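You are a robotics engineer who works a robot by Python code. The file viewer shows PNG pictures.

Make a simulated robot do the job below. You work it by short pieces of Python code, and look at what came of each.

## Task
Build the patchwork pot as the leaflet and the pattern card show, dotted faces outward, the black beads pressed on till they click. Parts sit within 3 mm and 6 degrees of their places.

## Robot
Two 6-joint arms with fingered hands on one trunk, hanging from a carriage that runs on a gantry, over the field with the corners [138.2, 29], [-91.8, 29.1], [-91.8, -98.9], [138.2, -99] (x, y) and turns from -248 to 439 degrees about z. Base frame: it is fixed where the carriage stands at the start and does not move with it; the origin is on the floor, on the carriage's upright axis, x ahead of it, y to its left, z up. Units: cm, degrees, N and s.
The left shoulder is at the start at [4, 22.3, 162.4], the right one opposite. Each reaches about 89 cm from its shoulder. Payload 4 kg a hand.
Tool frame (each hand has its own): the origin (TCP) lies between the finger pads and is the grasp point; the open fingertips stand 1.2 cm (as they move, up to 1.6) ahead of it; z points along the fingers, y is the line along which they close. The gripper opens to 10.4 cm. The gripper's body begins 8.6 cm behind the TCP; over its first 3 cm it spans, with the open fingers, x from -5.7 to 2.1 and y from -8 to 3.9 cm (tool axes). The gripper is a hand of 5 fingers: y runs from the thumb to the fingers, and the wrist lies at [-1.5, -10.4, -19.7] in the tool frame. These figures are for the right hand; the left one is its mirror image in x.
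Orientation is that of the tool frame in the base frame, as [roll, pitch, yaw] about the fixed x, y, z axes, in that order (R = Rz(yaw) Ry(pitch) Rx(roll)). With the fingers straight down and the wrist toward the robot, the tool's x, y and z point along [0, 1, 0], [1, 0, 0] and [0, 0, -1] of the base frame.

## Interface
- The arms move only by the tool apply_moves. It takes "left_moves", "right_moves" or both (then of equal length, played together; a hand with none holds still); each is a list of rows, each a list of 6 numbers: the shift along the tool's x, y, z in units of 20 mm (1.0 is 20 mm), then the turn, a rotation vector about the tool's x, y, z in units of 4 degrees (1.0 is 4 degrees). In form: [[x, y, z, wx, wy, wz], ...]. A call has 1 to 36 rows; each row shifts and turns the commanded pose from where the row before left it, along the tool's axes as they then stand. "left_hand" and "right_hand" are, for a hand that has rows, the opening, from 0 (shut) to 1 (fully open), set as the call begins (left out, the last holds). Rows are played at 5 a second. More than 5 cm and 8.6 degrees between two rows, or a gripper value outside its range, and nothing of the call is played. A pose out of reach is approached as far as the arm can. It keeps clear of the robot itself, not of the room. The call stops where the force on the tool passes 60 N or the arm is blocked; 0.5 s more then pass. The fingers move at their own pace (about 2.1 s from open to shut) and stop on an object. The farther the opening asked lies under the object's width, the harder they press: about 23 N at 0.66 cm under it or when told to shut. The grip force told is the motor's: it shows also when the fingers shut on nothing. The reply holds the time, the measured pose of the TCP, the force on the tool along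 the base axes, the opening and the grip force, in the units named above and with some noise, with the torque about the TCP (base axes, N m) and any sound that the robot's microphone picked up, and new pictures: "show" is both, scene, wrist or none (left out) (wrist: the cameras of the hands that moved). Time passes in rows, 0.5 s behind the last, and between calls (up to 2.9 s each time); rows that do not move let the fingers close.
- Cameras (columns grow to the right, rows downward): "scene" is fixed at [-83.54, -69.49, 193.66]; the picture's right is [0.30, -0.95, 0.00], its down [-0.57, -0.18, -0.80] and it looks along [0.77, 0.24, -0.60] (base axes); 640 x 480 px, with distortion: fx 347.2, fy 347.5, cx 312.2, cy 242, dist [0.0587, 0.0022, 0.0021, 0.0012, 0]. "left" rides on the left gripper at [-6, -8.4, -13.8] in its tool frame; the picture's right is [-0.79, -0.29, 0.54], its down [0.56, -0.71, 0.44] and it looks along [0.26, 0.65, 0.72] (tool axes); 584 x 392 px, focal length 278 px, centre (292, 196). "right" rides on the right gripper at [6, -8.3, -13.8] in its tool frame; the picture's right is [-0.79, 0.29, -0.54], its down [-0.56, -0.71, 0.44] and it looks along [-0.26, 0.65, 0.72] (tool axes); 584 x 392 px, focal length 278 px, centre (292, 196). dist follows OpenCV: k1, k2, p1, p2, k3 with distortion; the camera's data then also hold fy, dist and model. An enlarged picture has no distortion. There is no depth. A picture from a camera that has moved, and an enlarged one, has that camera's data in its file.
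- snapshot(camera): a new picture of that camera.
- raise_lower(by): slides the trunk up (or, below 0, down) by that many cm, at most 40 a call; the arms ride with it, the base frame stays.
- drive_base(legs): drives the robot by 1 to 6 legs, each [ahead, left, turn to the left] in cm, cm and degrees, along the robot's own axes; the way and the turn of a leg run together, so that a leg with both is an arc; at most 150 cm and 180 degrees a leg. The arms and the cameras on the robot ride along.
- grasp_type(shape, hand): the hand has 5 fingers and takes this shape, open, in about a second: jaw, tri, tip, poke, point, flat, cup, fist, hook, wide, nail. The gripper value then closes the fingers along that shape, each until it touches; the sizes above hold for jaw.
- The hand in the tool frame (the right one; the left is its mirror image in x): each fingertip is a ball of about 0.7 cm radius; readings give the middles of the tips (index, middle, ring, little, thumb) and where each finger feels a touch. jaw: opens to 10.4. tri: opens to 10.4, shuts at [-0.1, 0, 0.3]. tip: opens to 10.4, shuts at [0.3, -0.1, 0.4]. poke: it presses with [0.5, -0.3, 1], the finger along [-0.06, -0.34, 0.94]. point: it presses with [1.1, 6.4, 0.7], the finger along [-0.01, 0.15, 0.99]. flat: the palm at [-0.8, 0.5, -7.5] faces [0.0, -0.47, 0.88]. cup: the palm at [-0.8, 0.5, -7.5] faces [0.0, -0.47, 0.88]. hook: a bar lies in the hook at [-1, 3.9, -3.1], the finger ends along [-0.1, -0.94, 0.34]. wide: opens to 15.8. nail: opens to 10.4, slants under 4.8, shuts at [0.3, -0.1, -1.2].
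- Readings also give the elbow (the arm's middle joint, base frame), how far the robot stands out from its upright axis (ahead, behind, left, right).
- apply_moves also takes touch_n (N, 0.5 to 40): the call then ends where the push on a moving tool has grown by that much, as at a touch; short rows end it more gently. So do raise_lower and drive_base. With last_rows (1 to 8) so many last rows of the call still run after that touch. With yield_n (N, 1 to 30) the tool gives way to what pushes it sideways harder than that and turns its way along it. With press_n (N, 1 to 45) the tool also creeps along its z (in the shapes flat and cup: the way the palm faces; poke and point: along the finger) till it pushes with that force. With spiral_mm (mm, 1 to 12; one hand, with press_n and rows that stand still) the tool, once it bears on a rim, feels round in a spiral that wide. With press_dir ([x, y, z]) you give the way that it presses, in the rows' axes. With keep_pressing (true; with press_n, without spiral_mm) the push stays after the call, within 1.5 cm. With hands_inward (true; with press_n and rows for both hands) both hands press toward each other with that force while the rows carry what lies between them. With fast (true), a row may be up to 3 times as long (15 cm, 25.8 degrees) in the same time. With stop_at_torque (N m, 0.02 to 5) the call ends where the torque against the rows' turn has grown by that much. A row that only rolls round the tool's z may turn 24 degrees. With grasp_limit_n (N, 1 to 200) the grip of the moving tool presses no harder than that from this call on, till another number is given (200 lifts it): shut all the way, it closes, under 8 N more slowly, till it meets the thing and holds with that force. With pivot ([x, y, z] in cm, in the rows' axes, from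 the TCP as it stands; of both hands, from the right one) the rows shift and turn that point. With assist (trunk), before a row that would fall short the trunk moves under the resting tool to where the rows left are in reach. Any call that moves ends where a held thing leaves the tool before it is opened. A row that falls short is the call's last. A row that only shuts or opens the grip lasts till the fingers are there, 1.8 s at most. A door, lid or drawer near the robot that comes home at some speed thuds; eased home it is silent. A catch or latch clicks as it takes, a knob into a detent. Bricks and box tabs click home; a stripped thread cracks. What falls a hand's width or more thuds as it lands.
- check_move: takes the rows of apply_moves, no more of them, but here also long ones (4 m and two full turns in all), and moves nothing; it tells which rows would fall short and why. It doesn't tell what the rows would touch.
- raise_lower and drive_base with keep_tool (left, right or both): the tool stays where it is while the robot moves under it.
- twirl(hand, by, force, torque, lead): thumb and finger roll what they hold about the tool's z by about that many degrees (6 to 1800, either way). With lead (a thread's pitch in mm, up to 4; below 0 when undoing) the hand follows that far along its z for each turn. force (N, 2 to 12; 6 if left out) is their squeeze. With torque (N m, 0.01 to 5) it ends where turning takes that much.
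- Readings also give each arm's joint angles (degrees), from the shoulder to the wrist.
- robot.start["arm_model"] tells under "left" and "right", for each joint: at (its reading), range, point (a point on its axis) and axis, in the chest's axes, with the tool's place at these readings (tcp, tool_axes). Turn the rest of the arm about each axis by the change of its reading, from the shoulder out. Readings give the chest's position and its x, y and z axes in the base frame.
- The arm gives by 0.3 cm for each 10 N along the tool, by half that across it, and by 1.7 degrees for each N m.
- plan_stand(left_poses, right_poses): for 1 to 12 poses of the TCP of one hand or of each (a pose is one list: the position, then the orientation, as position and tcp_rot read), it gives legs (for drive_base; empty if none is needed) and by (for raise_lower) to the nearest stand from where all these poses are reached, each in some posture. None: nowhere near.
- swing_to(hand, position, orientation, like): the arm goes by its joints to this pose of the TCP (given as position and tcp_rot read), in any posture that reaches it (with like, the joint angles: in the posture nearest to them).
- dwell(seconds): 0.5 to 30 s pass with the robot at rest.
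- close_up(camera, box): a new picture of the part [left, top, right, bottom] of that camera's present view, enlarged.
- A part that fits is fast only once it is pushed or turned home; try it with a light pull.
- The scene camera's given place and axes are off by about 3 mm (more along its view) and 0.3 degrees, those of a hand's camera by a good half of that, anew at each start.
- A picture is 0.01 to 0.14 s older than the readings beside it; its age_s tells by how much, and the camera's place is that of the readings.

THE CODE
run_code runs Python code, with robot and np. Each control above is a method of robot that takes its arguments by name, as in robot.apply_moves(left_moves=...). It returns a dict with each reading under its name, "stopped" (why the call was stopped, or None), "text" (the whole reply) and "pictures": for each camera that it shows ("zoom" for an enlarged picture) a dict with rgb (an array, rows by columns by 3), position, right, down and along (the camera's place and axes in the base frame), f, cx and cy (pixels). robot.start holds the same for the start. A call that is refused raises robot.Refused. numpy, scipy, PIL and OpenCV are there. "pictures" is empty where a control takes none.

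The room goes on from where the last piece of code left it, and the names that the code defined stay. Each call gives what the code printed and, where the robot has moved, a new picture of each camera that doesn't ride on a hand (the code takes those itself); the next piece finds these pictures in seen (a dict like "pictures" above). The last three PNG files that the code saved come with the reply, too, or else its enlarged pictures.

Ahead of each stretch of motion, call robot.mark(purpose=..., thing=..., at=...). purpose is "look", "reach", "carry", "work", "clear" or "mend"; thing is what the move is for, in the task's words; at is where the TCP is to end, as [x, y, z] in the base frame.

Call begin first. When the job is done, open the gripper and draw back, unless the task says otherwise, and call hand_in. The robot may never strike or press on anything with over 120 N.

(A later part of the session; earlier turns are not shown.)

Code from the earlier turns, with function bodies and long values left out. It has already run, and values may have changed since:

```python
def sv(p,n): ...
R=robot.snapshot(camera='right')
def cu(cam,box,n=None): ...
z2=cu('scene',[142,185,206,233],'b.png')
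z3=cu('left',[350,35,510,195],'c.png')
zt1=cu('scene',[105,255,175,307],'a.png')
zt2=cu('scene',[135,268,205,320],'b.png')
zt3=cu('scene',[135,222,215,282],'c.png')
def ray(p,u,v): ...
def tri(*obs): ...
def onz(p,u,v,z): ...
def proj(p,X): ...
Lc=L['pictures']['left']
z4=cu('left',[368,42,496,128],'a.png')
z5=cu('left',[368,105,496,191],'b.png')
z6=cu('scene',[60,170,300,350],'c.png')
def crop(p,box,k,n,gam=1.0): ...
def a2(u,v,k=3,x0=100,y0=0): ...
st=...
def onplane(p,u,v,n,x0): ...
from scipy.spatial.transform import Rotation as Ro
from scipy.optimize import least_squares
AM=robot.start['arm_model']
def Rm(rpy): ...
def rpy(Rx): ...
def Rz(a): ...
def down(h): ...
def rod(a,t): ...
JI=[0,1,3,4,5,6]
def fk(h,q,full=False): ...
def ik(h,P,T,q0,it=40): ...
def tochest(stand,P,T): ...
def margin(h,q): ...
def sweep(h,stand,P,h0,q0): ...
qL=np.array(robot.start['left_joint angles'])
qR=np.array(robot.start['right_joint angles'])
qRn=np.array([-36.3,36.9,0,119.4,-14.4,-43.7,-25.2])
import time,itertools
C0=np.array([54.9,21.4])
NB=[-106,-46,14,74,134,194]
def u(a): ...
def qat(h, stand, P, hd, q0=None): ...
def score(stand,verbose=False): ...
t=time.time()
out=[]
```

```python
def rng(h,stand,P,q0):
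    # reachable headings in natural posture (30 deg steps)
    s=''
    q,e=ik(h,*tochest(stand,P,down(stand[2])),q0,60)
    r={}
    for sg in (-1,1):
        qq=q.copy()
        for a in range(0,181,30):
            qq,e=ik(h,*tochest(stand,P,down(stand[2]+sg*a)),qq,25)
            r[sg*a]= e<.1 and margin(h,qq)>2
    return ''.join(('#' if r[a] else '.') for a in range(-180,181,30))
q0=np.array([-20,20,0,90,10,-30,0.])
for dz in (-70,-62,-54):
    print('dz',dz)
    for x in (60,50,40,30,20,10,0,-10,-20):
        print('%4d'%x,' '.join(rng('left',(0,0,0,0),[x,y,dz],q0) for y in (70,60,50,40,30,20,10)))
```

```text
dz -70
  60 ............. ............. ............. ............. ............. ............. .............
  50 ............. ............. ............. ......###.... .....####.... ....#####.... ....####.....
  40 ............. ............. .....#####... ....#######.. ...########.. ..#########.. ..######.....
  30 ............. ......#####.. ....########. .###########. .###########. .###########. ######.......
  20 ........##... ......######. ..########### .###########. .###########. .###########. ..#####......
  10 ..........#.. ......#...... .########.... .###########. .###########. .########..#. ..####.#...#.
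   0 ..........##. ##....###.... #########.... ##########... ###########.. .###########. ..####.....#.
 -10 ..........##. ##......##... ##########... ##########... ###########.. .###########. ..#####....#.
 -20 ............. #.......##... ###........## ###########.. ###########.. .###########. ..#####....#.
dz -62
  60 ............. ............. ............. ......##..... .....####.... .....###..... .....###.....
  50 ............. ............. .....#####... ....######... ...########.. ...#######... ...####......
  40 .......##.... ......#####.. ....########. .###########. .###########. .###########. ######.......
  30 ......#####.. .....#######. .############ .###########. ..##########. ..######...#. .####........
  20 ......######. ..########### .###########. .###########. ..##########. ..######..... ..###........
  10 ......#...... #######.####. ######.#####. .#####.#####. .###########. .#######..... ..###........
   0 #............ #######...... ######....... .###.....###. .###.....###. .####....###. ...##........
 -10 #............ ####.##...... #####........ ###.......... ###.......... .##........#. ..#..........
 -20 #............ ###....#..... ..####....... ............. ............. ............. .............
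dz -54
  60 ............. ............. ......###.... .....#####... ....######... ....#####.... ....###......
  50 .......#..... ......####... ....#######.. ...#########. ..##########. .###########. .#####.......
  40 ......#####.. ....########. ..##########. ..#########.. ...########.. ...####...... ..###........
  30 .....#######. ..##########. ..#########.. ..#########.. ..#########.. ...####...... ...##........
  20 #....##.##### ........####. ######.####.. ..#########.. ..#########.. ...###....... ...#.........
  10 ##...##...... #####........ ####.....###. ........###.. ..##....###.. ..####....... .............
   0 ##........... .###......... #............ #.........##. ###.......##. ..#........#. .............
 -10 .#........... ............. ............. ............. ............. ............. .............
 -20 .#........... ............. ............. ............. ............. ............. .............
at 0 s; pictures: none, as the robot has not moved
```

```python
TX=[-3.9,3.6,11.0];TY=[19.0,26.8,34.6,42.4]
TILE=dict(yellowL=(2,0),greenU=(1,2),pinkL=(1,1),redU=(0,3),blueL=(0,0),yellowU=(2,3),redL=(0,1),blueU=(0,2),greenL=(2,1),orangeU=(2,2),purpleL=(1,0),pinkU=(1,3))
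ORDER=list(TILE)
def mg(stand,P,hd,h='left'):
    q,e=qat(h,stand,P,hd);return margin(h,q) if e<.1 else -10
def score2(stand):
    res=np.zeros((6,2))
    for b,nb in enumerate(NB):
        for f in (0,1):
            m=99
            for z in (88,101):
                m=min(m,mg(stand,np.r_[C0,z]+6*u(nb),nb+180*f))
                if m<0: break
            for nm in ORDER[2*b:2*b+2]:
                for z in (86,95):
                    if m>0: m=min(m,mg(stand,[TX[TILE[nm][0]],TY[TILE[nm][1]],z],-90+180*f))
            res[b,f]=m
        if res[b].max()<0 and b==0: return None
    return res
t=time.time();out=[]
for hd in (-30,-15,0,15):
  for z in (154,158):
    for dx in (34,38,42):
      for dy in (26,32,38,44):
        xy=C0-(Rz(hd)@[dx,dy,0])[:2]
        s=score2((xy[0],xy[1],hd,z))
        if s is not None: out.append(((s.max(1)>3).sum()+0.01*s.max(1).min(),hd,z,dx,dy,xy.round(),s.T.round().tolist()))
    if time.time()-t>100: break
out.sort(key=lambda o:-o[0])
for o in out[:25]: print(o)
print(time.time()-t)
```

```text
(np.float64(1.9), 0, 158, 38, 32, array([ 17., -11.]), [[3.0, -10.0, -10.0, -10.0, 5.0, -10.0], [-10.0, -10.0, -10.0, -10.0, 1.0, -10.0]])
(np.float64(1.9), 0, 158, 42, 32, array([ 13., -11.]), [[6.0, -10.0, -10.0, -10.0, 6.0, -10.0], [-10.0, -10.0, -10.0, -10.0, 1.0, -10.0]])
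(np.float64(0.9), 0, 158, 38, 26, array([17., -5.]), [[0.0, -10.0, -10.0, -10.0, 4.0, -10.0], [-10.0, -10.0, -10.0, -10.0, 1.0, -10.0]])
(np.float64(0.9), 0, 158, 42, 26, array([13., -5.]), [[3.0, -10.0, -10.0, -10.0, 6.0, -10.0], [-10.0, -10.0, -10.0, -10.0, 6.0, -10.0]])
(np.float64(0.9), 15, 158, 42, 26, array([ 21., -15.]), [[-10.0, -10.0, 0.0, -10.0, 14.0, -10.0], [0.0, -10.0, -10.0, -10.0, -10.0, -10.0]])
(np.float64(-0.1), 0, 158, 34, 32, array([ 21., -11.]), [[1.0, -10.0, -10.0, -10.0, 2.0, -10.0], [-10.0, -10.0, -10.0, -10.0, -10.0, -10.0]])
(np.float64(-0.1), 15, 158, 42, 32, array([ 23., -20.]), [[-10.0, -10.0, -10.0, -10.0, -10.0, -10.0], [1.0, -10.0, -10.0, -10.0, -10.0, -10.0]])
(np.float64(-0.1), 15, 158, 42, 38, array([ 24., -26.]), [[-10.0, -10.0, -10.0, -10.0, -10.0, -10.0], [2.0, -10.0, -10.0, -10.0, -10.0, -10.0]])
20.372268676757812
at 0 s; pictures: none, as the robot has not moved
```

```python
robot.mark(purpose='reach',thing='lower yellow tile',at=[11,19,86.3])
r=robot.grasp_type(shape='tri',hand='left');print(r['text'])
r=robot.drive_base(legs=[[-17,-7.5,0]]);print(r['text'])
```

```text
time_s: 0.9
left_position: [31.55, 39.64, 111.6]
left_tcp_rot: [179.9, 0.0, 90.0]
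left_force: [0.2, -0.2, 0.0]
left_wrist_torque: [-0.03, -0.02, -0.04]
left_grip_width: 10.37
left_gripper_force: 0.1
left_shape: tri
left_fingertips: [[-1.05, 5.87, 0.3], [1.11, 5.88, 0.39], [2.64, -0.68, -5.01], [4.23, -1.09, -5.48], [-0.03, -5.86, 0.27]]
left_joint angles: [-36.3, 36.9, 0.0, 119.4, 14.4, -43.7, 25.2]
left_elbow: [-10.08, 42.74, 138.57]
right_position: [62.18, 0.64, 106.59]
right_tcp_rot: [180.0, 0.0, 90.0]
right_force: [0.2, 0.0, -0.7]
right_wrist_torque: [0.01, 0.02, 0.02]
right_grip_width: 10.36
right_gripper_force: 0.1
right_shape: jaw
right_fingertips: [[1.11, 5.79, 0.32], [-0.99, 5.87, 0.42], [-3.1, 5.84, 0.06], [-5.54, 5.53, -1.79], [0.07, -5.89, 0.2]]
right_joint angles: [31.6, -15.5, 0.0, 46.9, 157.3, 43.6, -164.7]
right_elbow: [23.93, -13.08, 135.59]
trunk travel left (down, up): [-79.7, 0.3]
robot x, y, heading: [0.16, -0.2, 0.1]
stands out: [69.9, 17.1, 50.5, 29.1]
chest position: [0.06, -0.04, 162.32]
chest axes: [[1.0, 0.0, 0.0], [0.0, 1.0, 0.0], [0.0, 0.0, 1.0]]
time_s: 2.6
left_position: [14.57, 32.07, 111.63]
left_tcp_rot: [-179.9, 0.0, 90.4]
left_force: [0.5, -0.3, 0.3]
left_wrist_torque: [0.02, -0.01, 0.0]
left_grip_width: 10.37
left_gripper_force: 0.0
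left_shape: tri
left_fingertips: [[-1.05, 5.87, 0.3], [1.11, 5.88, 0.39], [2.61, -0.7, -5.52], [4.16, -0.9, -6.17], [-0.02, -6.06, 0.12]]
left_joint angles: [-36.3, 36.9, 0.0, 119.3, 14.4, -43.7, 25.2]
left_elbow: [-27.16, 35.51, 138.51]
right_position: [45.5, -6.72, 106.42]
right_tcp_rot: [180.0, 0.1, 90.3]
right_force: [-0.7, 0.5, -0.4]
right_wrist_torque: [0.01, -0.01, 0.01]
right_grip_width: 10.37
right_gripper_force: 0.0
right_shape: jaw
right_fingertips: [[1.11, 5.79, 0.32], [-0.99, 5.87, 0.42], [-3.1, 5.84, 0.06], [-5.54, 5.53, -1.79], [0.07, -5.89, 0.2]]
right_joint angles: [31.6, -15.5, 0.0, 46.9, 157.3, 43.5, -164.7]
right_elbow: [7.3, -20.75, 135.64]
trunk travel left (down, up): [-79.7, 0.3]
robot x, y, heading: [-16.96, -7.5, 0.5]
stands out: [69.9, 17.1, 50.5, 29.1]
chest position: [-16.77, -7.63, 162.33]
chest axes: [[1.0, 0.0048, -0.0001], [-0.0048, 1.0, 0.0], [0.0001, 0.0, 1.0]]
at 3 s; pictures: scene
```

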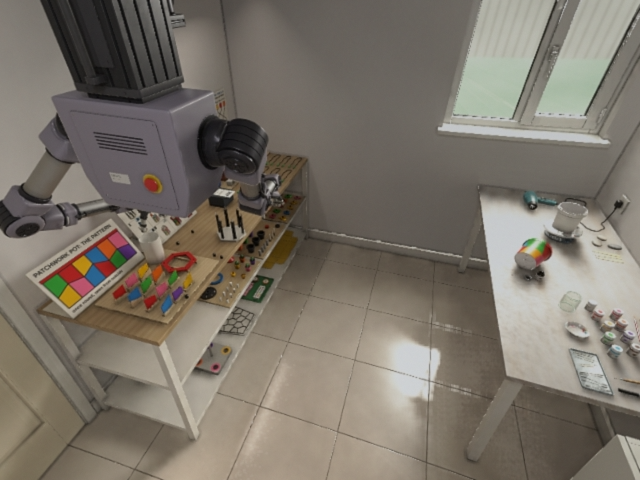

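```python
def snap(cam,n=None):
    p=robot.snapshot(camera=cam)['pictures'][cam]
    if n: sv(p,n)
    return p
L1=snap('left','a.png')
l1a=cu('left',[330,20,530,154],'b.png')
l1b=cu('left',[384,258,584,392],'c.png')
```

```text
at 3 s; pictures: a.png, b.png, c.png
```

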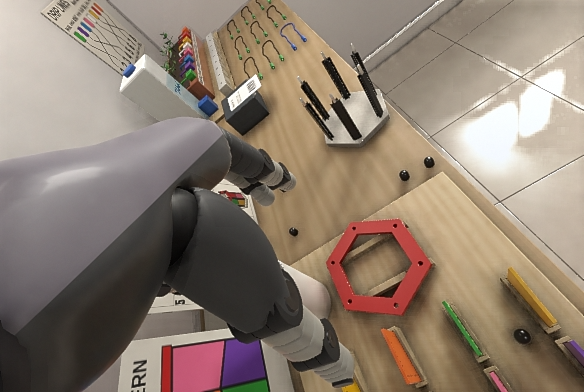

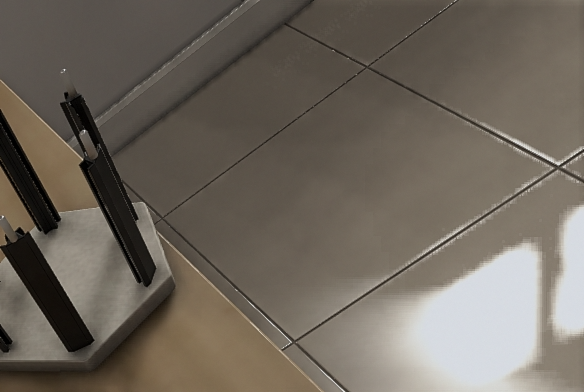

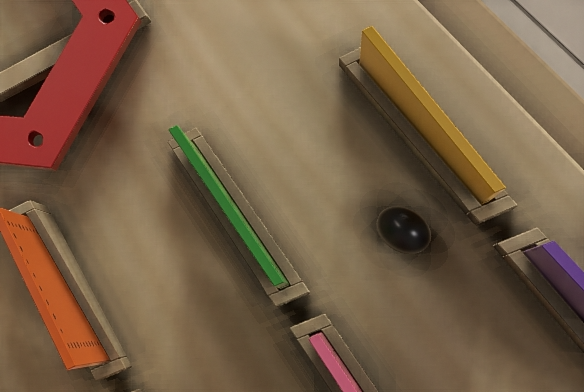

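```python
l1p=cu('left',[280,35,400,115],'a.png')
l1y=cu('left',[485,258,584,340],'b.png')
l1r=cu('left',[305,210,455,320],'c.png')
for Pw,hw in [((46,5,-54),110),((44,3,-54),100),((40,0,-54),90),((46,7,-52),120),((36,-3,-54),90)]:
    q=qR.copy();s=''
    P0=np.array([62.2,0.6,-55.8])
    for f in np.linspace(0,1,13)[1:]:
        q,e=ik('right',P0+(np.array(Pw)-P0)*f,down(hw*f),q);s+=' %.0f'%(margin('right',q) if e<.1 else -9)
    print(Pw,hw,s,q.round())
    q,e=ik('right',np.array(Pw,float),down(hw),[20,-15,0,60,0,-40,0],200);print('   ',q.round(),round(e,2))
```

```text
(46, 5, -54) 110  -9 -9 -9 -9 -9 -9 -9 -9 -9 -9 -9 -9 [ 170.  -23.    0.    2.  117. -115. -172.]
    [ 26. -23.   0.  60.  14. -93. -97.] 3.61
(44, 3, -54) 100  -9 -9 -9 -9 -9 -9 -9 -9 -9 -9 -9 -9 [ -11.  -16.    0.   58.  164.   -2. -172.]
    [ 17. -23.   0.  73.  12. -93. -91.] 3.62
(40, 0, -54) 90  -9 -9 -9 -9 -9 -9 -9 -9 -9 -9 -9 -9 [ -22.  -11.    0.   71.  164.   -2. -172.]
    [  6. -23.   0.  89.  11. -94. -87.] 3.73
(46, 7, -52) 120  -9 -9 -9 -9 -9 -9 -9 -9 -9 -9 -9 -9 [  -5.  -17.    0.   46.  164.   -3. -172.]
    [  30.  -23.    0.   55.   12.  -97. -102.] 6.78
(36, -3, -54) 90  -9 -9 -9 -9 -9 -9 -9 -9 -9 -9 -9 -9 [ -26.  -10.    0.   84.  164.   -2. -172.]
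    [ -1. -23.   0.  99.  12. -97. -89.] 2.05
at 3 s; pictures: a.png, b.png, c.png
```

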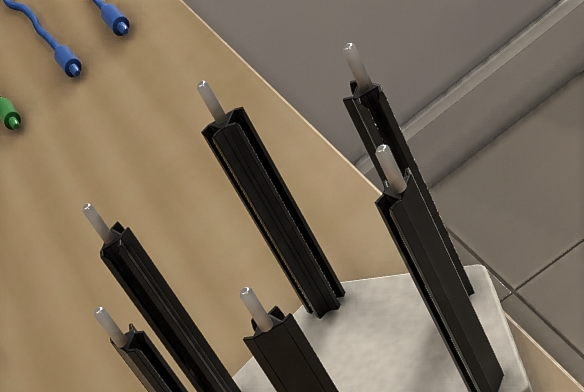

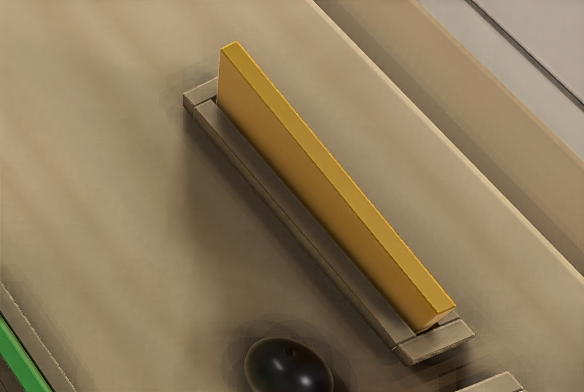

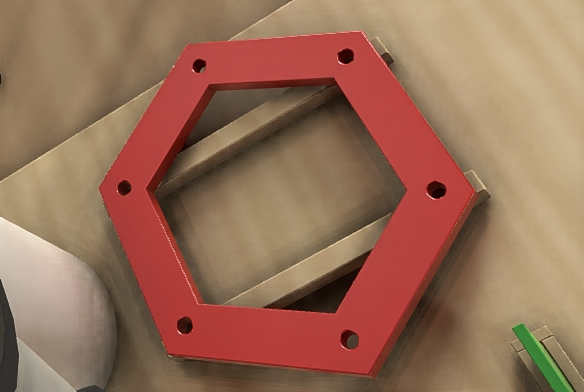

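```python
CAMT={}
for h,p,r in (('left',Lc,robot.start),('right',R['pictures']['right'],robot.start)):
    T=Rm(r[h+'_tcp_rot']);CAMT[h]=(T.T@(p['position']-np.array(r[h+'_position'])),T.T@np.array([p['right'],p['down'],p['along']]).T)
    print(CAMT[h])
def camof(h,P,T):
    t,Rc=CAMT[h];M=T@Rc;return dict(position=P+T@t,right=M[:,0],down=M[:,1],along=M[:,2],f=277.7,cx=292,cy=196)
SB=(27,-7.5,0,155.3)
def wfk(h,stand,q):
    P,T,pts,_=fk(h,q,True);Rr=Rz(stand[2]);o=np.array([stand[0],stand[1],stand[3]]);return Rr@P+o,Rr@T,pts@Rr.T+o
tg=np.array([[C0[0]+7*np.cos(a),C0[1]+7*np.sin(a),z] for a in np.arange(6)*np.pi/3 for z in (88,101)])
def cost(x,w=0.01):
    q=np.zeros(7);q[JI]=x;P,T,pts=wfk('right',SB,q);c=camof('right',P,T)
    uv=proj(c,tg);d=c['position']-np.r_[C0,95];dist=np.linalg.norm(d);el=np.degrees(np.arcsin(d[2]/dist))
    dep=(tg-c['position'])@c['along']
    r=[np.maximum(0,uv[:,0]-255)*.2,np.maximum(0,15-uv[:,0])*.2,np.maximum(0,uv[:,1]-375)*.2,np.maximum(0,15-uv[:,1])*.2,np.maximum(0,15-dep)]
    r.append([max(0,dist-36)*.5,max(0,el-30)*.3,max(0,15-el)*.3,max(0,27-np.linalg.norm(P[:2]-C0)),max(0,98-P[2]),max(0,P[1]+4)*.5,max(0,c['position'][1]+4)*.5])
    r.append(w*(x-qR[JI]))
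    return np.concatenate(r)
rg=np.array(AM['right']['range'])[JI];sol=[]
rs=np.random.RandomState(0)
for k in range(40):
    x0=np.clip(qR[JI]+rs.randn(6)*[15,10,20,90,50,90],rg[:,0]+7,rg[:,1]-7)
    s=least_squares(cost,x0,bounds=(rg[:,0]+6,rg[:,1]-6),max_nfev=80);sol.append((s.cost,s.x))
sol.sort(key=lambda s:s[0]);last=None
for cst,x in sol[:25]:
    if last is not None and np.abs(last-x).max()<5: continue
    last=x;q=np.zeros(7);q[JI]=x;P,T,pts=wfk('right',SB,q);c=camof('right',P,T)
    print(round(cst,2),q.round(),P.round(),rpy(T).round(),'cam',c['position'].round(),proj(c,np.r_[C0,95]).round(),'wrist',pts[4].round())
```

```text
(array([ -6.28,  -8.26, -13.88]), array([[-0.79,  0.56,  0.26],
       [-0.29, -0.71,  0.65],
       [ 0.54,  0.44,  0.72]]))
(array([  6.12,  -8.22, -13.85]), array([[-0.79, -0.56, -0.26],
       [ 0.29, -0.71,  0.65],
       [-0.54,  0.44,  0.72]]))
1.83 [-11. -13.   0.  91.  64. -64. -90.] [63. -4. 98.] [143.  -3. 154.] cam [ 52. -15. 104.] [121. 112.] wrist [ 56. -23. 107.]
4.43 [  -8.   -3.    0.   58. -123.   90. -158.] [45. -4. 98.] [-77. -22.  32.] cam [ 57. -15. 105.] [127.  99.] wrist [ 54. -24. 103.]
6129.01 [ 83. -17.   0.  15. 158. 109. -68.] [ 93. -10. 133.] [-165.    1.  -11.] cam [100.  -7. 148.] [326. 502.] wrist [ 92.  -5. 154.]
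7956.21 [  80.  -17.    0.   17.  158.  109. -118.] [ 89.  -9. 131.] [-155.   18.   38.] cam [ 96.  -1. 144.] [ -6. 525.] wrist [ 92.  -5. 152.]
11010.93 [  17.  -17.    0.    8.  137.   85. -166.] [ 34. -18.  86.] [-90.  16. 125.] cam [41. -4. 92.] [259. 339.] wrist [50. -6. 96.]
11279.2 [ 18. -17.   0.   8. 123. 109.  11.] [ 40. -27.  90.] [137. -24. -36.] cam [ 52. -17.  96.] [37. 69.] wrist [49. -7. 96.]
11314.45 [  19.  -17.    0.    8.   99.   71. -166.] [ 49. -28.  83.] [-99.  34. 157.] cam [ 44. -13.  88.] [ 81. 342.] wrist [50. -9. 95.]
20045.13 [ 20. -17.   0.  66. 158. -55. -96.] [ 87.  -2. 138.] [ 49. -37. 175.] cam [ 72.  -6. 129.] [345. -77.] wrist [ 75.  -9. 120.]
20187.53 [  19.  -17.    0.   64.  158.  -98. -166.] [ 75.  -4. 140.] [ 36.   6. 112.] cam [ 72.  -1. 124.] [401. 385.] wrist [ 74.  -9. 118.]
20270.65 [ 20. -17.   0.  94. 158. -34. -15.] [ 84. -13. 155.] [   6.  -12. -106.] cam [ 75. -20. 142.] [-40. -54.] wrist [ 75. -13. 134.]
136201.0 [  17.  -17.    0.    8.  158.   12. -103.] [55.  3. 77.] [-141.  -19.   37.] cam [57.  2. 94.] [ 5040. -1948.] wrist [51. -5. 97.]
137496.0 [  15.  -17.    0.    8.  158.    8. -114.] [53.  4. 77.] [-145.  -21.   47.] cam [54.  3. 94.] [4841. -262.] wrist [49. -5. 97.]
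at 3 s; pictures: none, as the robot has not moved
```

```python
def cost(x,w=0.01):
    q=np.zeros(7);q[JI]=x;P,T,pts=wfk('right',SB,q);c=camof('right',P,T)
    uv=proj(c,tg);d=c['position']-np.r_[C0,95];dist=np.linalg.norm(d);el=np.degrees(np.arcsin(d[2]/dist))
    dep=(tg-c['position'])@c['along']
    r=[np.maximum(0,uv[:,0]-255)*.2,np.maximum(0,40-uv[:,0])*.2,np.maximum(0,uv[:,1]-350)*.2,np.maximum(0,35-uv[:,1])*.2,np.maximum(0,15-dep)]
    r.append([max(0,dist-36)*.5,(el-24)*.5,max(0,29-np.linalg.norm(P[:2]-C0)),max(0,98-P[2]),max(0,P[1]+7)*.5])
    r.append(w*(x-qR[JI]))
    return np.concatenate(r)
s=least_squares(cost,[-11,-13,91,64,-64,-90],bounds=(rg[:,0]+6,rg[:,1]-6));qObs=np.zeros(7);qObs[JI]=s.x
P,T,pts=wfk('right',SB,qObs);c=camof('right',P,T);print(qObs.round(),P,rpy(T),c['position'],proj(c,tg).round().tolist(),pts)
# yellow lower tile corners (front face top): scene + left
print(tri((zt2,500,42),(l1y,238,42)),tri((zt2,439,143),(l1y,456,306)))
print(tri((zt2,496,41),(l1y,221,47)),tri((zt2,435,141),(l1y,436,313)))
pinsL1=[(351,46),(383,148),(245,290),(99,310),(88,206),(202,84)]
pinsL0=[(z4,139,81),(z4,361,38),(z4,451,171),(z5,270,65),(z5,40,78),(z3,138,141)]
for i in range(6): print(tri(pinsL0[(i+1)%6],(l1p,*pinsL1[i])))
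```

```text
[ -8. -17.   0.  95.  39. -74. -55.] [61.93 -6.12 97.96] [164.7  -23.32 145.31] [ 54.36 -14.96 110.66] [[191.0, 157.0], [194.0, 63.0], [160.0, 137.0], [156.0, 45.0], [105.0, 137.0], [88.0, 35.0], [71.0, 161.0], [40.0, 43.0], [105.0, 188.0], [82.0, 69.0], [172.0, 184.0], [170.0, 78.0]] [[ 31.   -22.74 155.3 ]
 [ 31.   -29.8  155.3 ]
 [ 29.42 -19.74 122.29]
 [ 39.12 -19.09 118.78]
 [ 59.66 -23.12 112.31]
 [ 61.04 -18.79 109.22]]
(array([13.71, 19.19, 87.91]), [0.28, 0.28]) (array([ 7.96, 19.22, 86.31]), [0.27, 0.27])
(array([13.8 , 19.5 , 87.81]), [0.29, 0.29]) (array([ 8.02, 19.56, 86.26]), [0.32, 0.32])
(array([56.4 , 14.95, 94.78]), [0.06, 0.06])
(array([49.83, 16.86, 94.85]), [0.07, 0.07])
(array([48.04, 23.47, 95.02]), [0.07, 0.07])
(array([52.9 , 28.16, 94.98]), [0.07, 0.07])
(array([59.27, 26.28, 95.05]), [0.06, 0.06])
(array([60.94, 19.79, 95.05]), [0.08, 0.08])
at 3 s; pictures: none, as the robot has not moved
```

```python
ST={'r':r}
def upd(r): ST['r']=r;return r
def pose(h='left'): r=ST['r'];return np.array(r[h+'_position'],float),Rm(r[h+'_tcp_rot'])
def head(T): return np.degrees(np.arctan2(T[1,1],T[0,1]))
def brief(r,h='left'):
    print('t',r['time_s'],'stopped',r['stopped'],'P',r[h+'_position'],'rot',r[h+'_tcp_rot'],'F',r[h+'_force'],'Tq',r[h+'_wrist_torque'],'w',r[h+'_grip_width'],'gF',r[h+'_gripper_force'],'q',r[h+'_joint angles'])
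    known=set(robot.start.keys())
    ex={k:v for k,v in r.items() if k not in known}
    if ex: print('   ',ex)
def torows(poses,P,T):
    rows=[]
    for p,t in poses:
        rows.append([*(T.T@(p-P)/2.0),*(np.degrees(Ro.from_matrix(T.T@t).as_rotvec())/4.0)]);P,T=p,t
    return [[float(v) for v in row] for row in rows]
def curve(pts,rad=3.0):
    pts=[np.array(p,float) for p in pts];out=[pts[0]]
    for a,b,c in zip(pts,pts[1:],pts[2:]):
        r1=min(rad,np.linalg.norm(b-a)/2);r2=min(rad,np.linalg.norm(c-b)/2)
        p0=b+(a-b)/max(1e-6,np.linalg.norm(a-b))*r1;p2=b+(c-b)/max(1e-6,np.linalg.norm(c-b))*r2
        out+=[(1-s)**2*p0+2*s*(1-s)*b+s*s*p2 for s in np.linspace(0,1,8)]
    out.append(pts[-1]);out=np.array(out);s=np.r_[0,np.cumsum(np.linalg.norm(np.diff(out,axis=0),axis=1))]+np.arange(len(out))*1e-9
    return (lambda f:np.array([np.interp(f*s[-1],s,out[:,i]) for i in range(3)])),s[-1]
def ease(n):
    w=np.minimum(1,np.minimum(np.arange(1,n+1),np.arange(n,0,-1))/2.5);return np.cumsum(w)/w.sum()
def plan(via,T1=None,h='left',step=3.0,astep=8.0,turn=(0,1),dh=None,rad=3.0,start=None):
    P,T=pose(h) if start is None else start;T1=T if T1 is None else T1
    f,Ls=curve([P]+list(via),rad)
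    if dh is None: dh=(head(T1)-head(T)+180)%360-180
    rv=Ro.from_matrix((Rz(dh)@T).T@T1).as_rotvec()
    for n in range(1,120):
        ps=[]
        for s in ease(n):
            g=np.clip((s-turn[0])/(turn[1]-turn[0]),0,1);ps.append((f(s),Rz(dh*g)@T@Ro.from_rotvec(rv*g).as_matrix()))
        rows=np.array(torows(ps,P,T))
        if np.linalg.norm(rows[:,:3],axis=1).max()*2<=step and np.linalg.norm(rows[:,3:],axis=1).max()*4<=astep: break
    return rows.tolist()
def play(rows,h='left',grip=None,**kw):
    for i in range(0,len(rows),36):
        a={h+'_moves':rows[i:i+36]}
        if grip is not None: a[h+'_hand']=float(grip)
        r=upd(robot.apply_moves(**a,**kw))
        if r['stopped']: break
    brief(r,h);return r
def chk(rows,h='left'):
    r=robot.check_move(**{h+'_moves':rows[:36]});print('check:',r['text'][:400])
r=upd(robot.raise_lower(by=-7));brief(r)
hd=r['robot x, y, heading'];cp=r['chest position'];ca=r['chest axes'];ST['stand']=(cp[0],cp[1],np.degrees(np.arctan2(ca[0][1],ca[0][0])),cp[2])
P,T,pts=wfk('right',ST['stand'],qObs)
robot.mark(purpose='look',thing='the pot, a side view for the fine insertions',at=[float(v) for v in P])
r=upd(robot.swing_to(hand='right',position=[float(v) for v in P],orientation=[float(v) for v in rpy(T)],like=[float(v) for v in qObs]));brief(r,'right')
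robot.mark(purpose='reach',thing='lower yellow tile',at=[10.8,19.35,85.9])
rows=plan([[13.5,19.4,94.5]],down(-90));print(len(rows));chk(rows)
```

```text
t 4.0 stopped None P [14.57, 32.1, 104.58] rot [-179.9, 0.0, 90.4] F [-0.3, -0.6, -0.3] Tq [0.0, -0.03, -0.04] w 10.37 gF 0.0 q [-36.4, 36.9, 0.0, 119.4, 14.4, -43.8, 25.2]
t 10.8 stopped None P [18.02, -5.98, 98.05] rot [164.8, -23.3, 145.6] F [-0.5, -0.1, 0.2] Tq [0.01, 0.02, 0.02] w 10.37 gF 0.1 q [-6.8, -4.6, 0.0, 76.0, -123.7, 63.4, 110.8]
13
check: every row is in reach
left fingertips at the last pose, as now bent (base frame): [[12.4, 13.7, 94.2], [14.5, 13.6, 94.1], [16.1, 20.2, 100.0], [17.7, 20.4, 100.7], [13.5, 25.5, 94.3]]
at 11 s; pictures: scene
```

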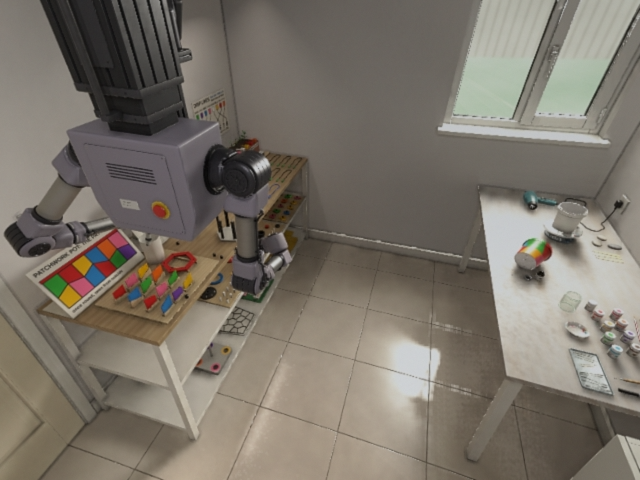

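```python
r=play(rows,grip=0.3);print(r['left_fingertips'])
L2=snap('left','a.png');R2=snap('right','b.png')
```

```text
t 14.2 stopped None P [13.36, 19.47, 94.39] rot [179.7, -0.4, 0.0] F [0.2, 0.1, -0.7] Tq [-0.01, 0.0, -0.02] w 3.23 gF 0.1 q [-10.1, 17.6, 0.0, 97.3, 54.6, -86.0, -90.7]
    {"left joints allow a turn about the tool's z of": [50.0, -130.0]}
[[-0.72, 2.21, 0.35], [0.97, 2.2, 0.26], [2.61, -0.7, -5.52], [4.28, -1.06, -6.08], [0.02, -2.42, 0.26]]
at 14 s; pictures: scene, a.png, b.png
```

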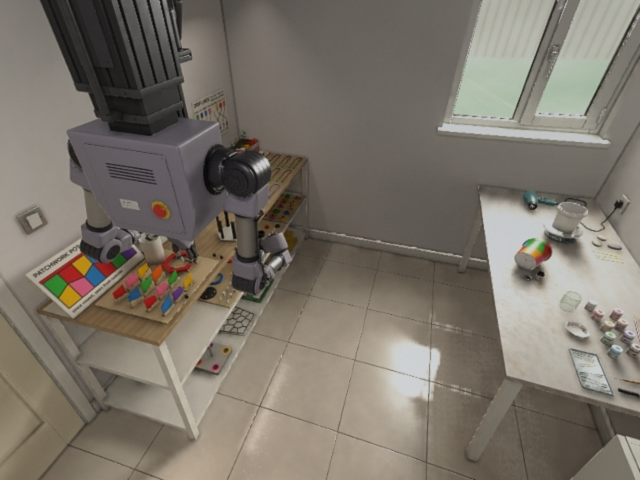

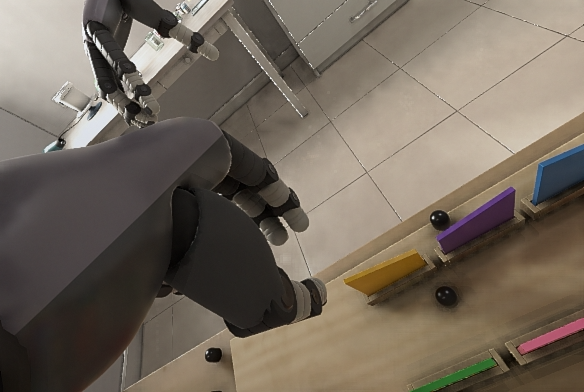

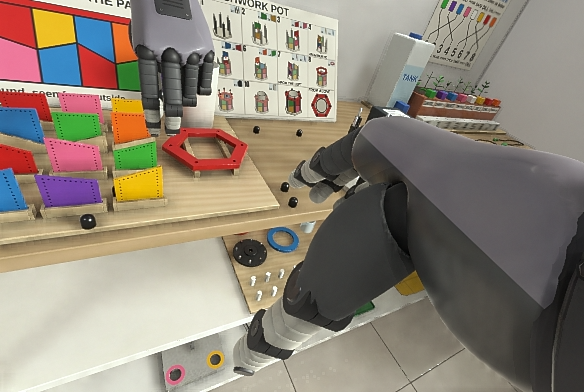

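```python
p=cu('right',[205,0,345,125]);crop(p,[0,0,584,392],2,'a.png')
p=cu('right',[208,5,298,65]);crop(p,[0,0,584,392],2,'b.png')
p=cu('right',[255,22,345,122]);crop(p,[0,0,584,392],2,'c.png')
```

```text
at 14 s; pictures: a.png, b.png, c.png
```

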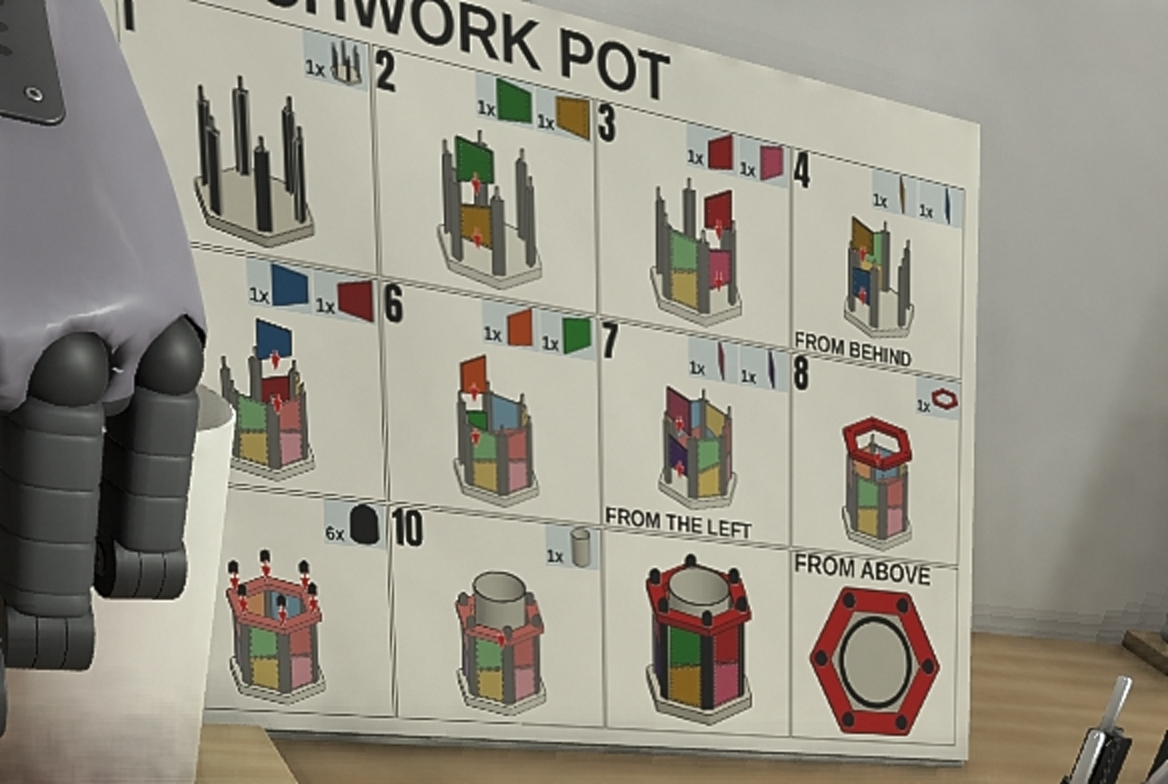

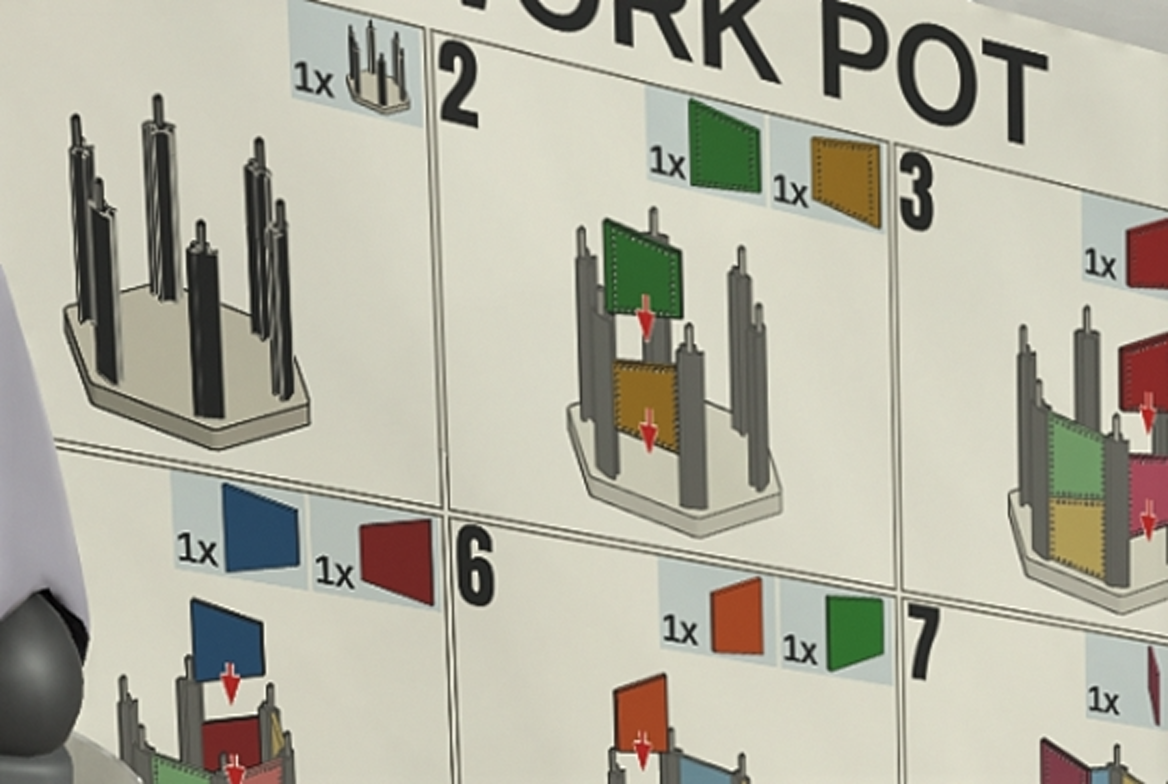

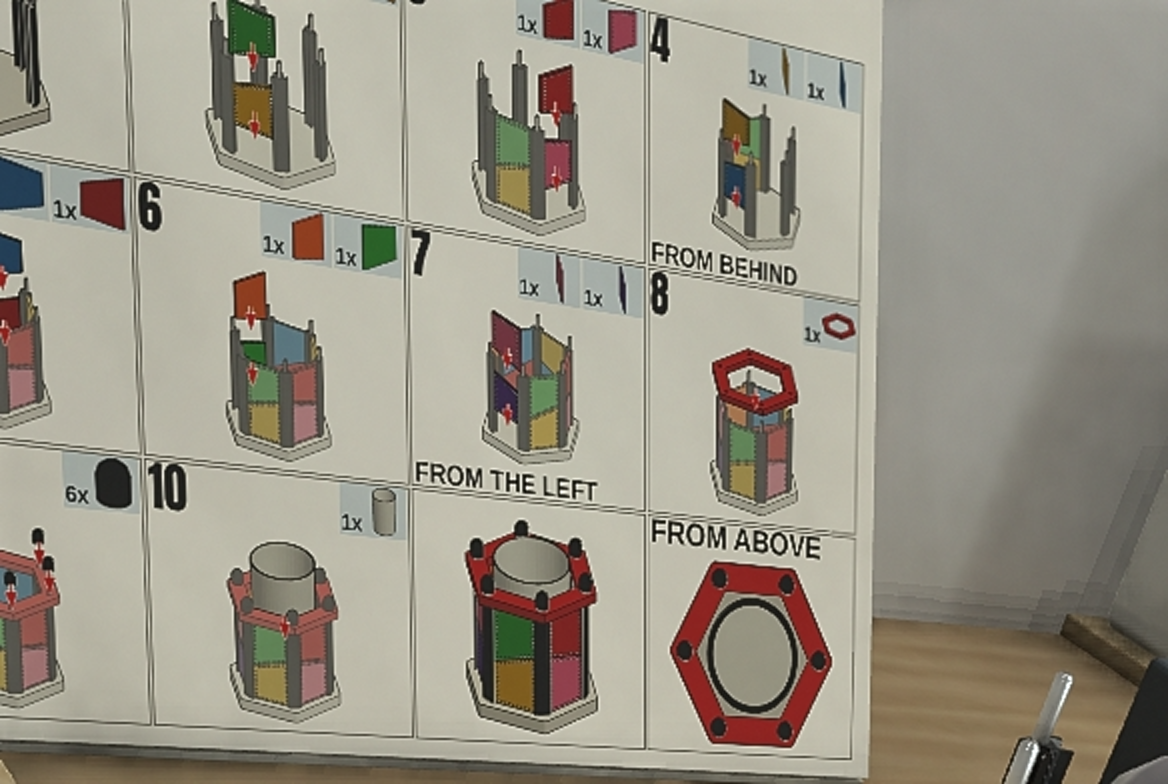

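```python
r2t=cu('right',[0,80,190,225]);crop(r2t,[0,0,584,392],2,'a.png')
r2y=cu('right',[90,100,190,215]);crop(r2y,[0,0,584,392],2,'b.png')
l2y=cu('left',[335,230,445,310]);crop(l2y,[0,0,584,392],2,'c.png')
print(r2t['f'],r2y['f'],l2y['f'])
```

```text
750.7 946.5 1360.6
at 14 s; pictures: a.png, b.png, c.png
```

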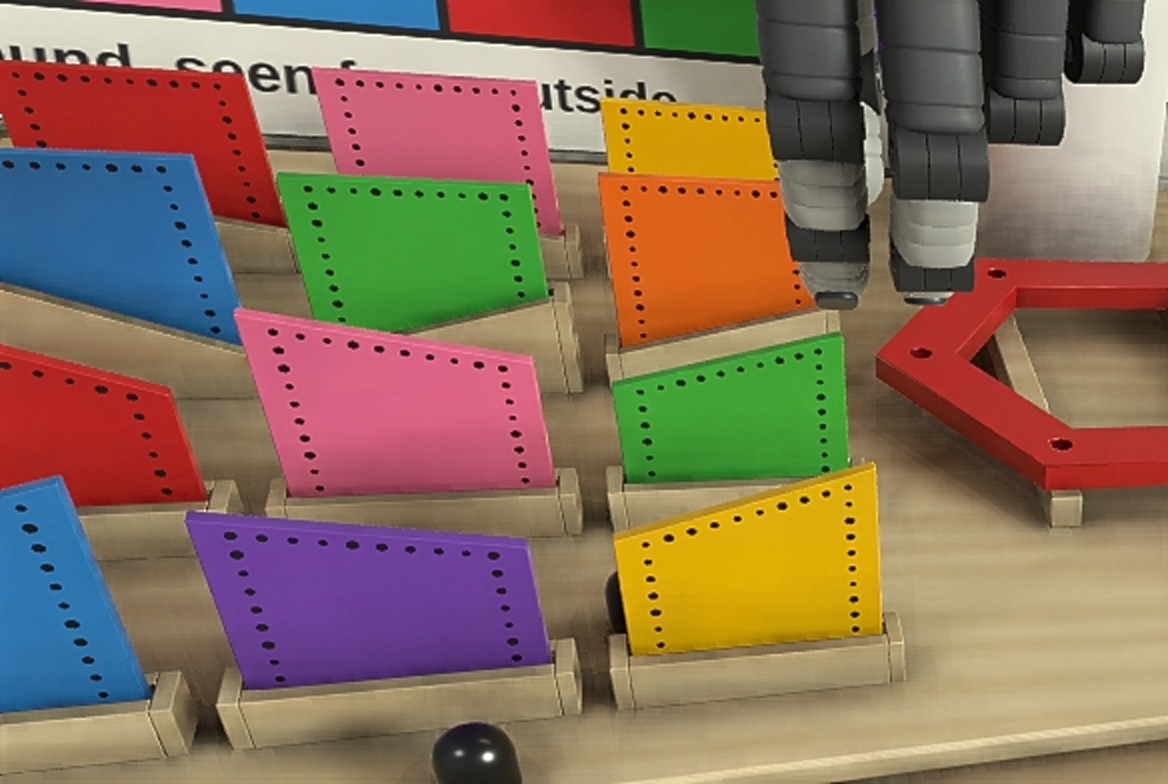

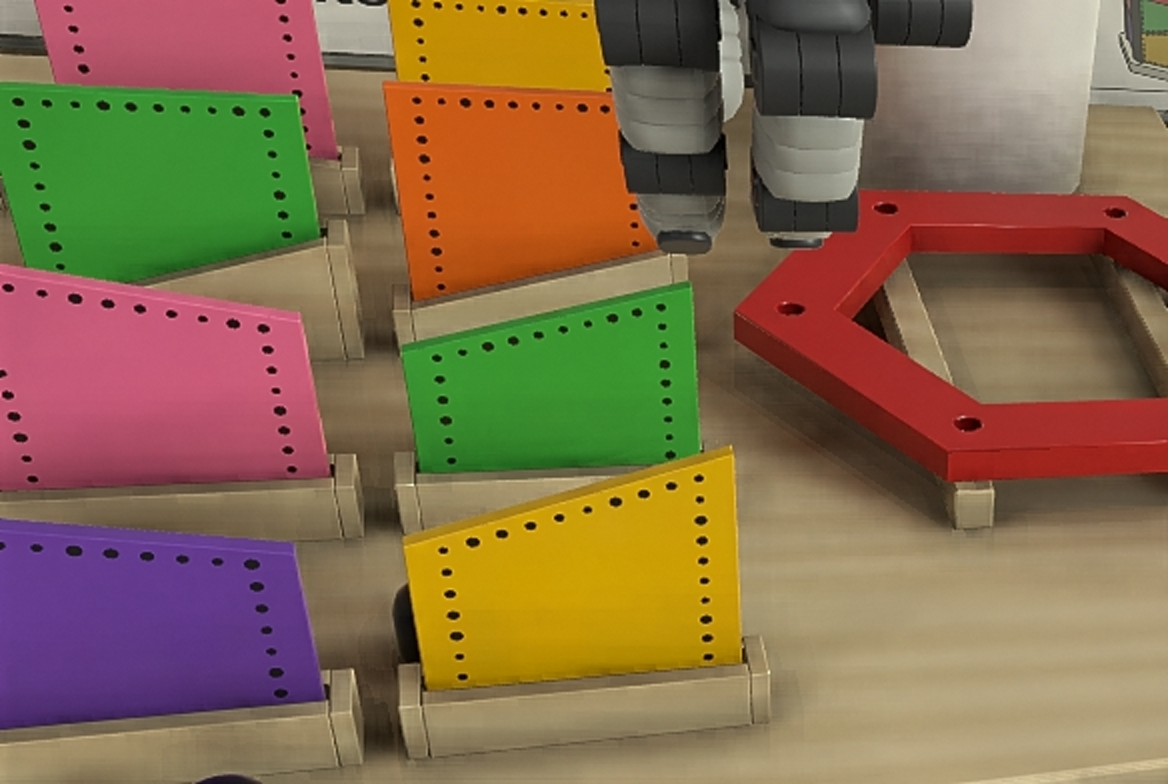

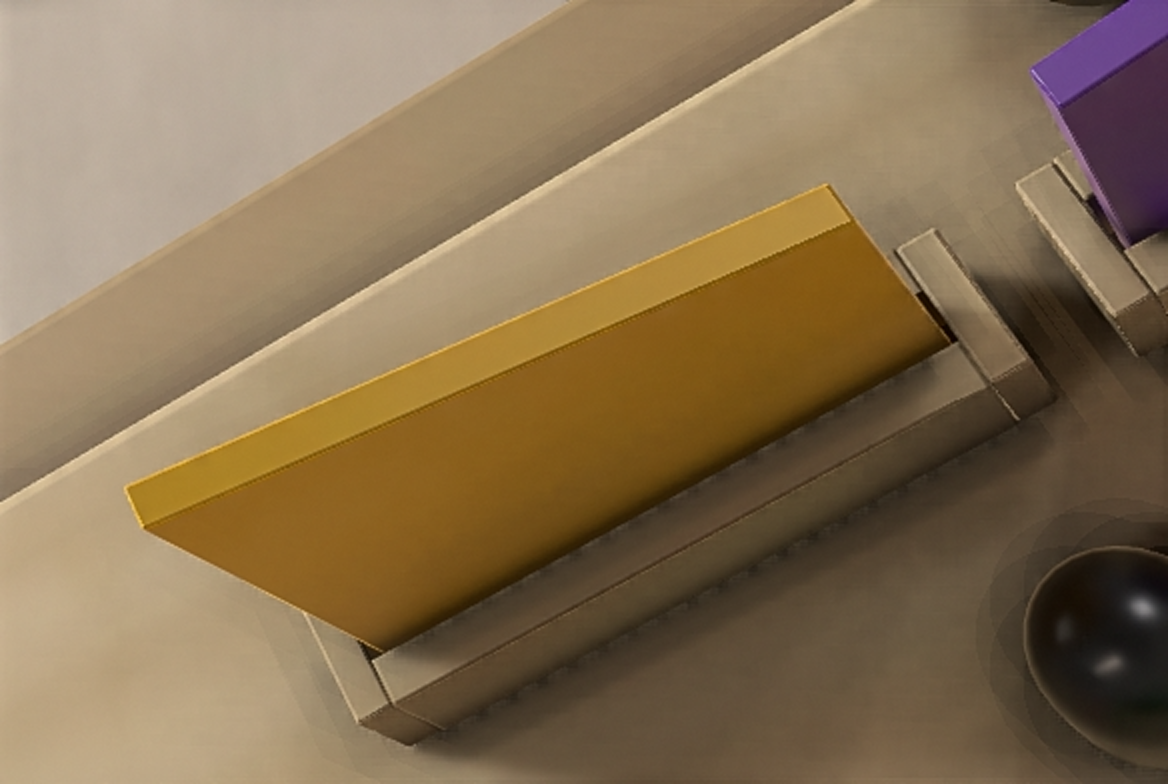

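```python
def H(p,u,v): return (p,u/2,v/2)
Y=[tri(H(r2y,734,455),H(l2y,125,488),(l1y,238,42)),tri(H(r2y,406,548),H(l2y,828,184),(l1y,456,306)),tri(H(r2y,731,446),H(l2y,145,528),(l1y,221,47)),tri(H(r2y,403,538),H(l2y,853,220),(l1y,436,313))]
for y in Y: print(y)
print('left only',tri(H(l2y,125,488),(l1y,238,42)),tri(H(l2y,828,184),(l1y,456,306)),tri(H(l2y,145,528),(l1y,221,47)),tri(H(l2y,853,220),(l1y,436,313)))
for q,z in [((125,488),87.8),((145,528),87.8),((828,184),86.2),((853,220),86.2)]: print(onz(*H(l2y,*q),z))
print('stand bottom',tri(H(r2y,770,718),H(l2y,0,0))[1],onz(*H(l2y,411,745),81.4),onz(*H(l2y,1057,398),81.4))
# other tiles: right + scene
for nm,rq,sq in [('purple',[(188,521),(528,547)],(zt2,[(340,232),(418,169)])),('pinkL',[(236,317),(533,364)],(zt2,[(196,186),(279,130)])),('greenL',[(613,388),(842,339)],(zt2,[(304,115),(368,18)])),('greenU',[(278,179),(530,190)],(zt1,[(323,271),(405,196)])),('pinkU',[(316,74),(535,87)],(zt1,[(187,236),(270,163)])),('yellowL',[(615,545),(876,470)],(zt2,[(439,143),(500,42)]))]:
    print(nm,[tri(H(r2t,*a),(sq[0],*b)) for a,b in zip(rq,sq[1])])
l2a=cu('left',[400,150,584,392]);crop(l2a,[0,0,584,392],2,'a.png')
```

```text
(array([13.65, 19.4 , 87.62]), [0.12, 0.09, 0.15])
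(array([ 7.88, 19.41, 85.83]), [0.14, 0.08, 0.14])
(array([13.66, 19.75, 87.61]), [0.09, 0.1, 0.12])
(array([ 7.88, 19.77, 85.82]), [0.1, 0.06, 0.11])
left only (array([13.71, 19.26, 87.14]), [0.09, 0.09]) (array([ 7.84, 19.15, 84.91]), [0.03, 0.03]) (array([13.79, 19.56, 86.92]), [0.06, 0.06]) (array([ 7.85, 19.58, 85.11]), [0.02, 0.02])
[13.6  19.57 87.8 ]
[13.58 19.92 87.8 ]
[ 7.84 19.63 86.2 ]
[ 7.84 19.97 86.2 ]
stand bottom [0.14, 0.14] [14.01 20.49 81.4 ] [ 7.38 20.47 81.4 ]
purple [(array([ 0.67, 19.03, 87.39]), [0.06, 0.06]), (array([ 6.36, 19.01, 86.23]), [0.05, 0.05])]
pinkL [(array([ 0.69, 26.7 , 88.02]), [0.12, 0.12]), (array([ 6.37, 26.7 , 86.61]), [0.06, 0.06])]
greenL [(array([ 8.1 , 26.68, 85.95]), [0.15, 0.15]), (array([13.77, 26.56, 87.51]), [0.17, 0.17])]
greenU [(array([ 0.67, 34.63, 87.99]), [0.18, 0.18]), (array([ 6.35, 34.49, 87.94]), [0.12, 0.12])]
pinkU [(array([ 0.76, 42.5 , 87.91]), [0.23, 0.23]), (array([ 6.35, 42.34, 87.94]), [0.16, 0.16])]
yellowL [(array([ 8.09, 18.95, 86.29]), [0.13, 0.13]), (array([13.74, 18.85, 88.09]), [0.08, 0.08])]
at 14 s; pictures: a.png
```

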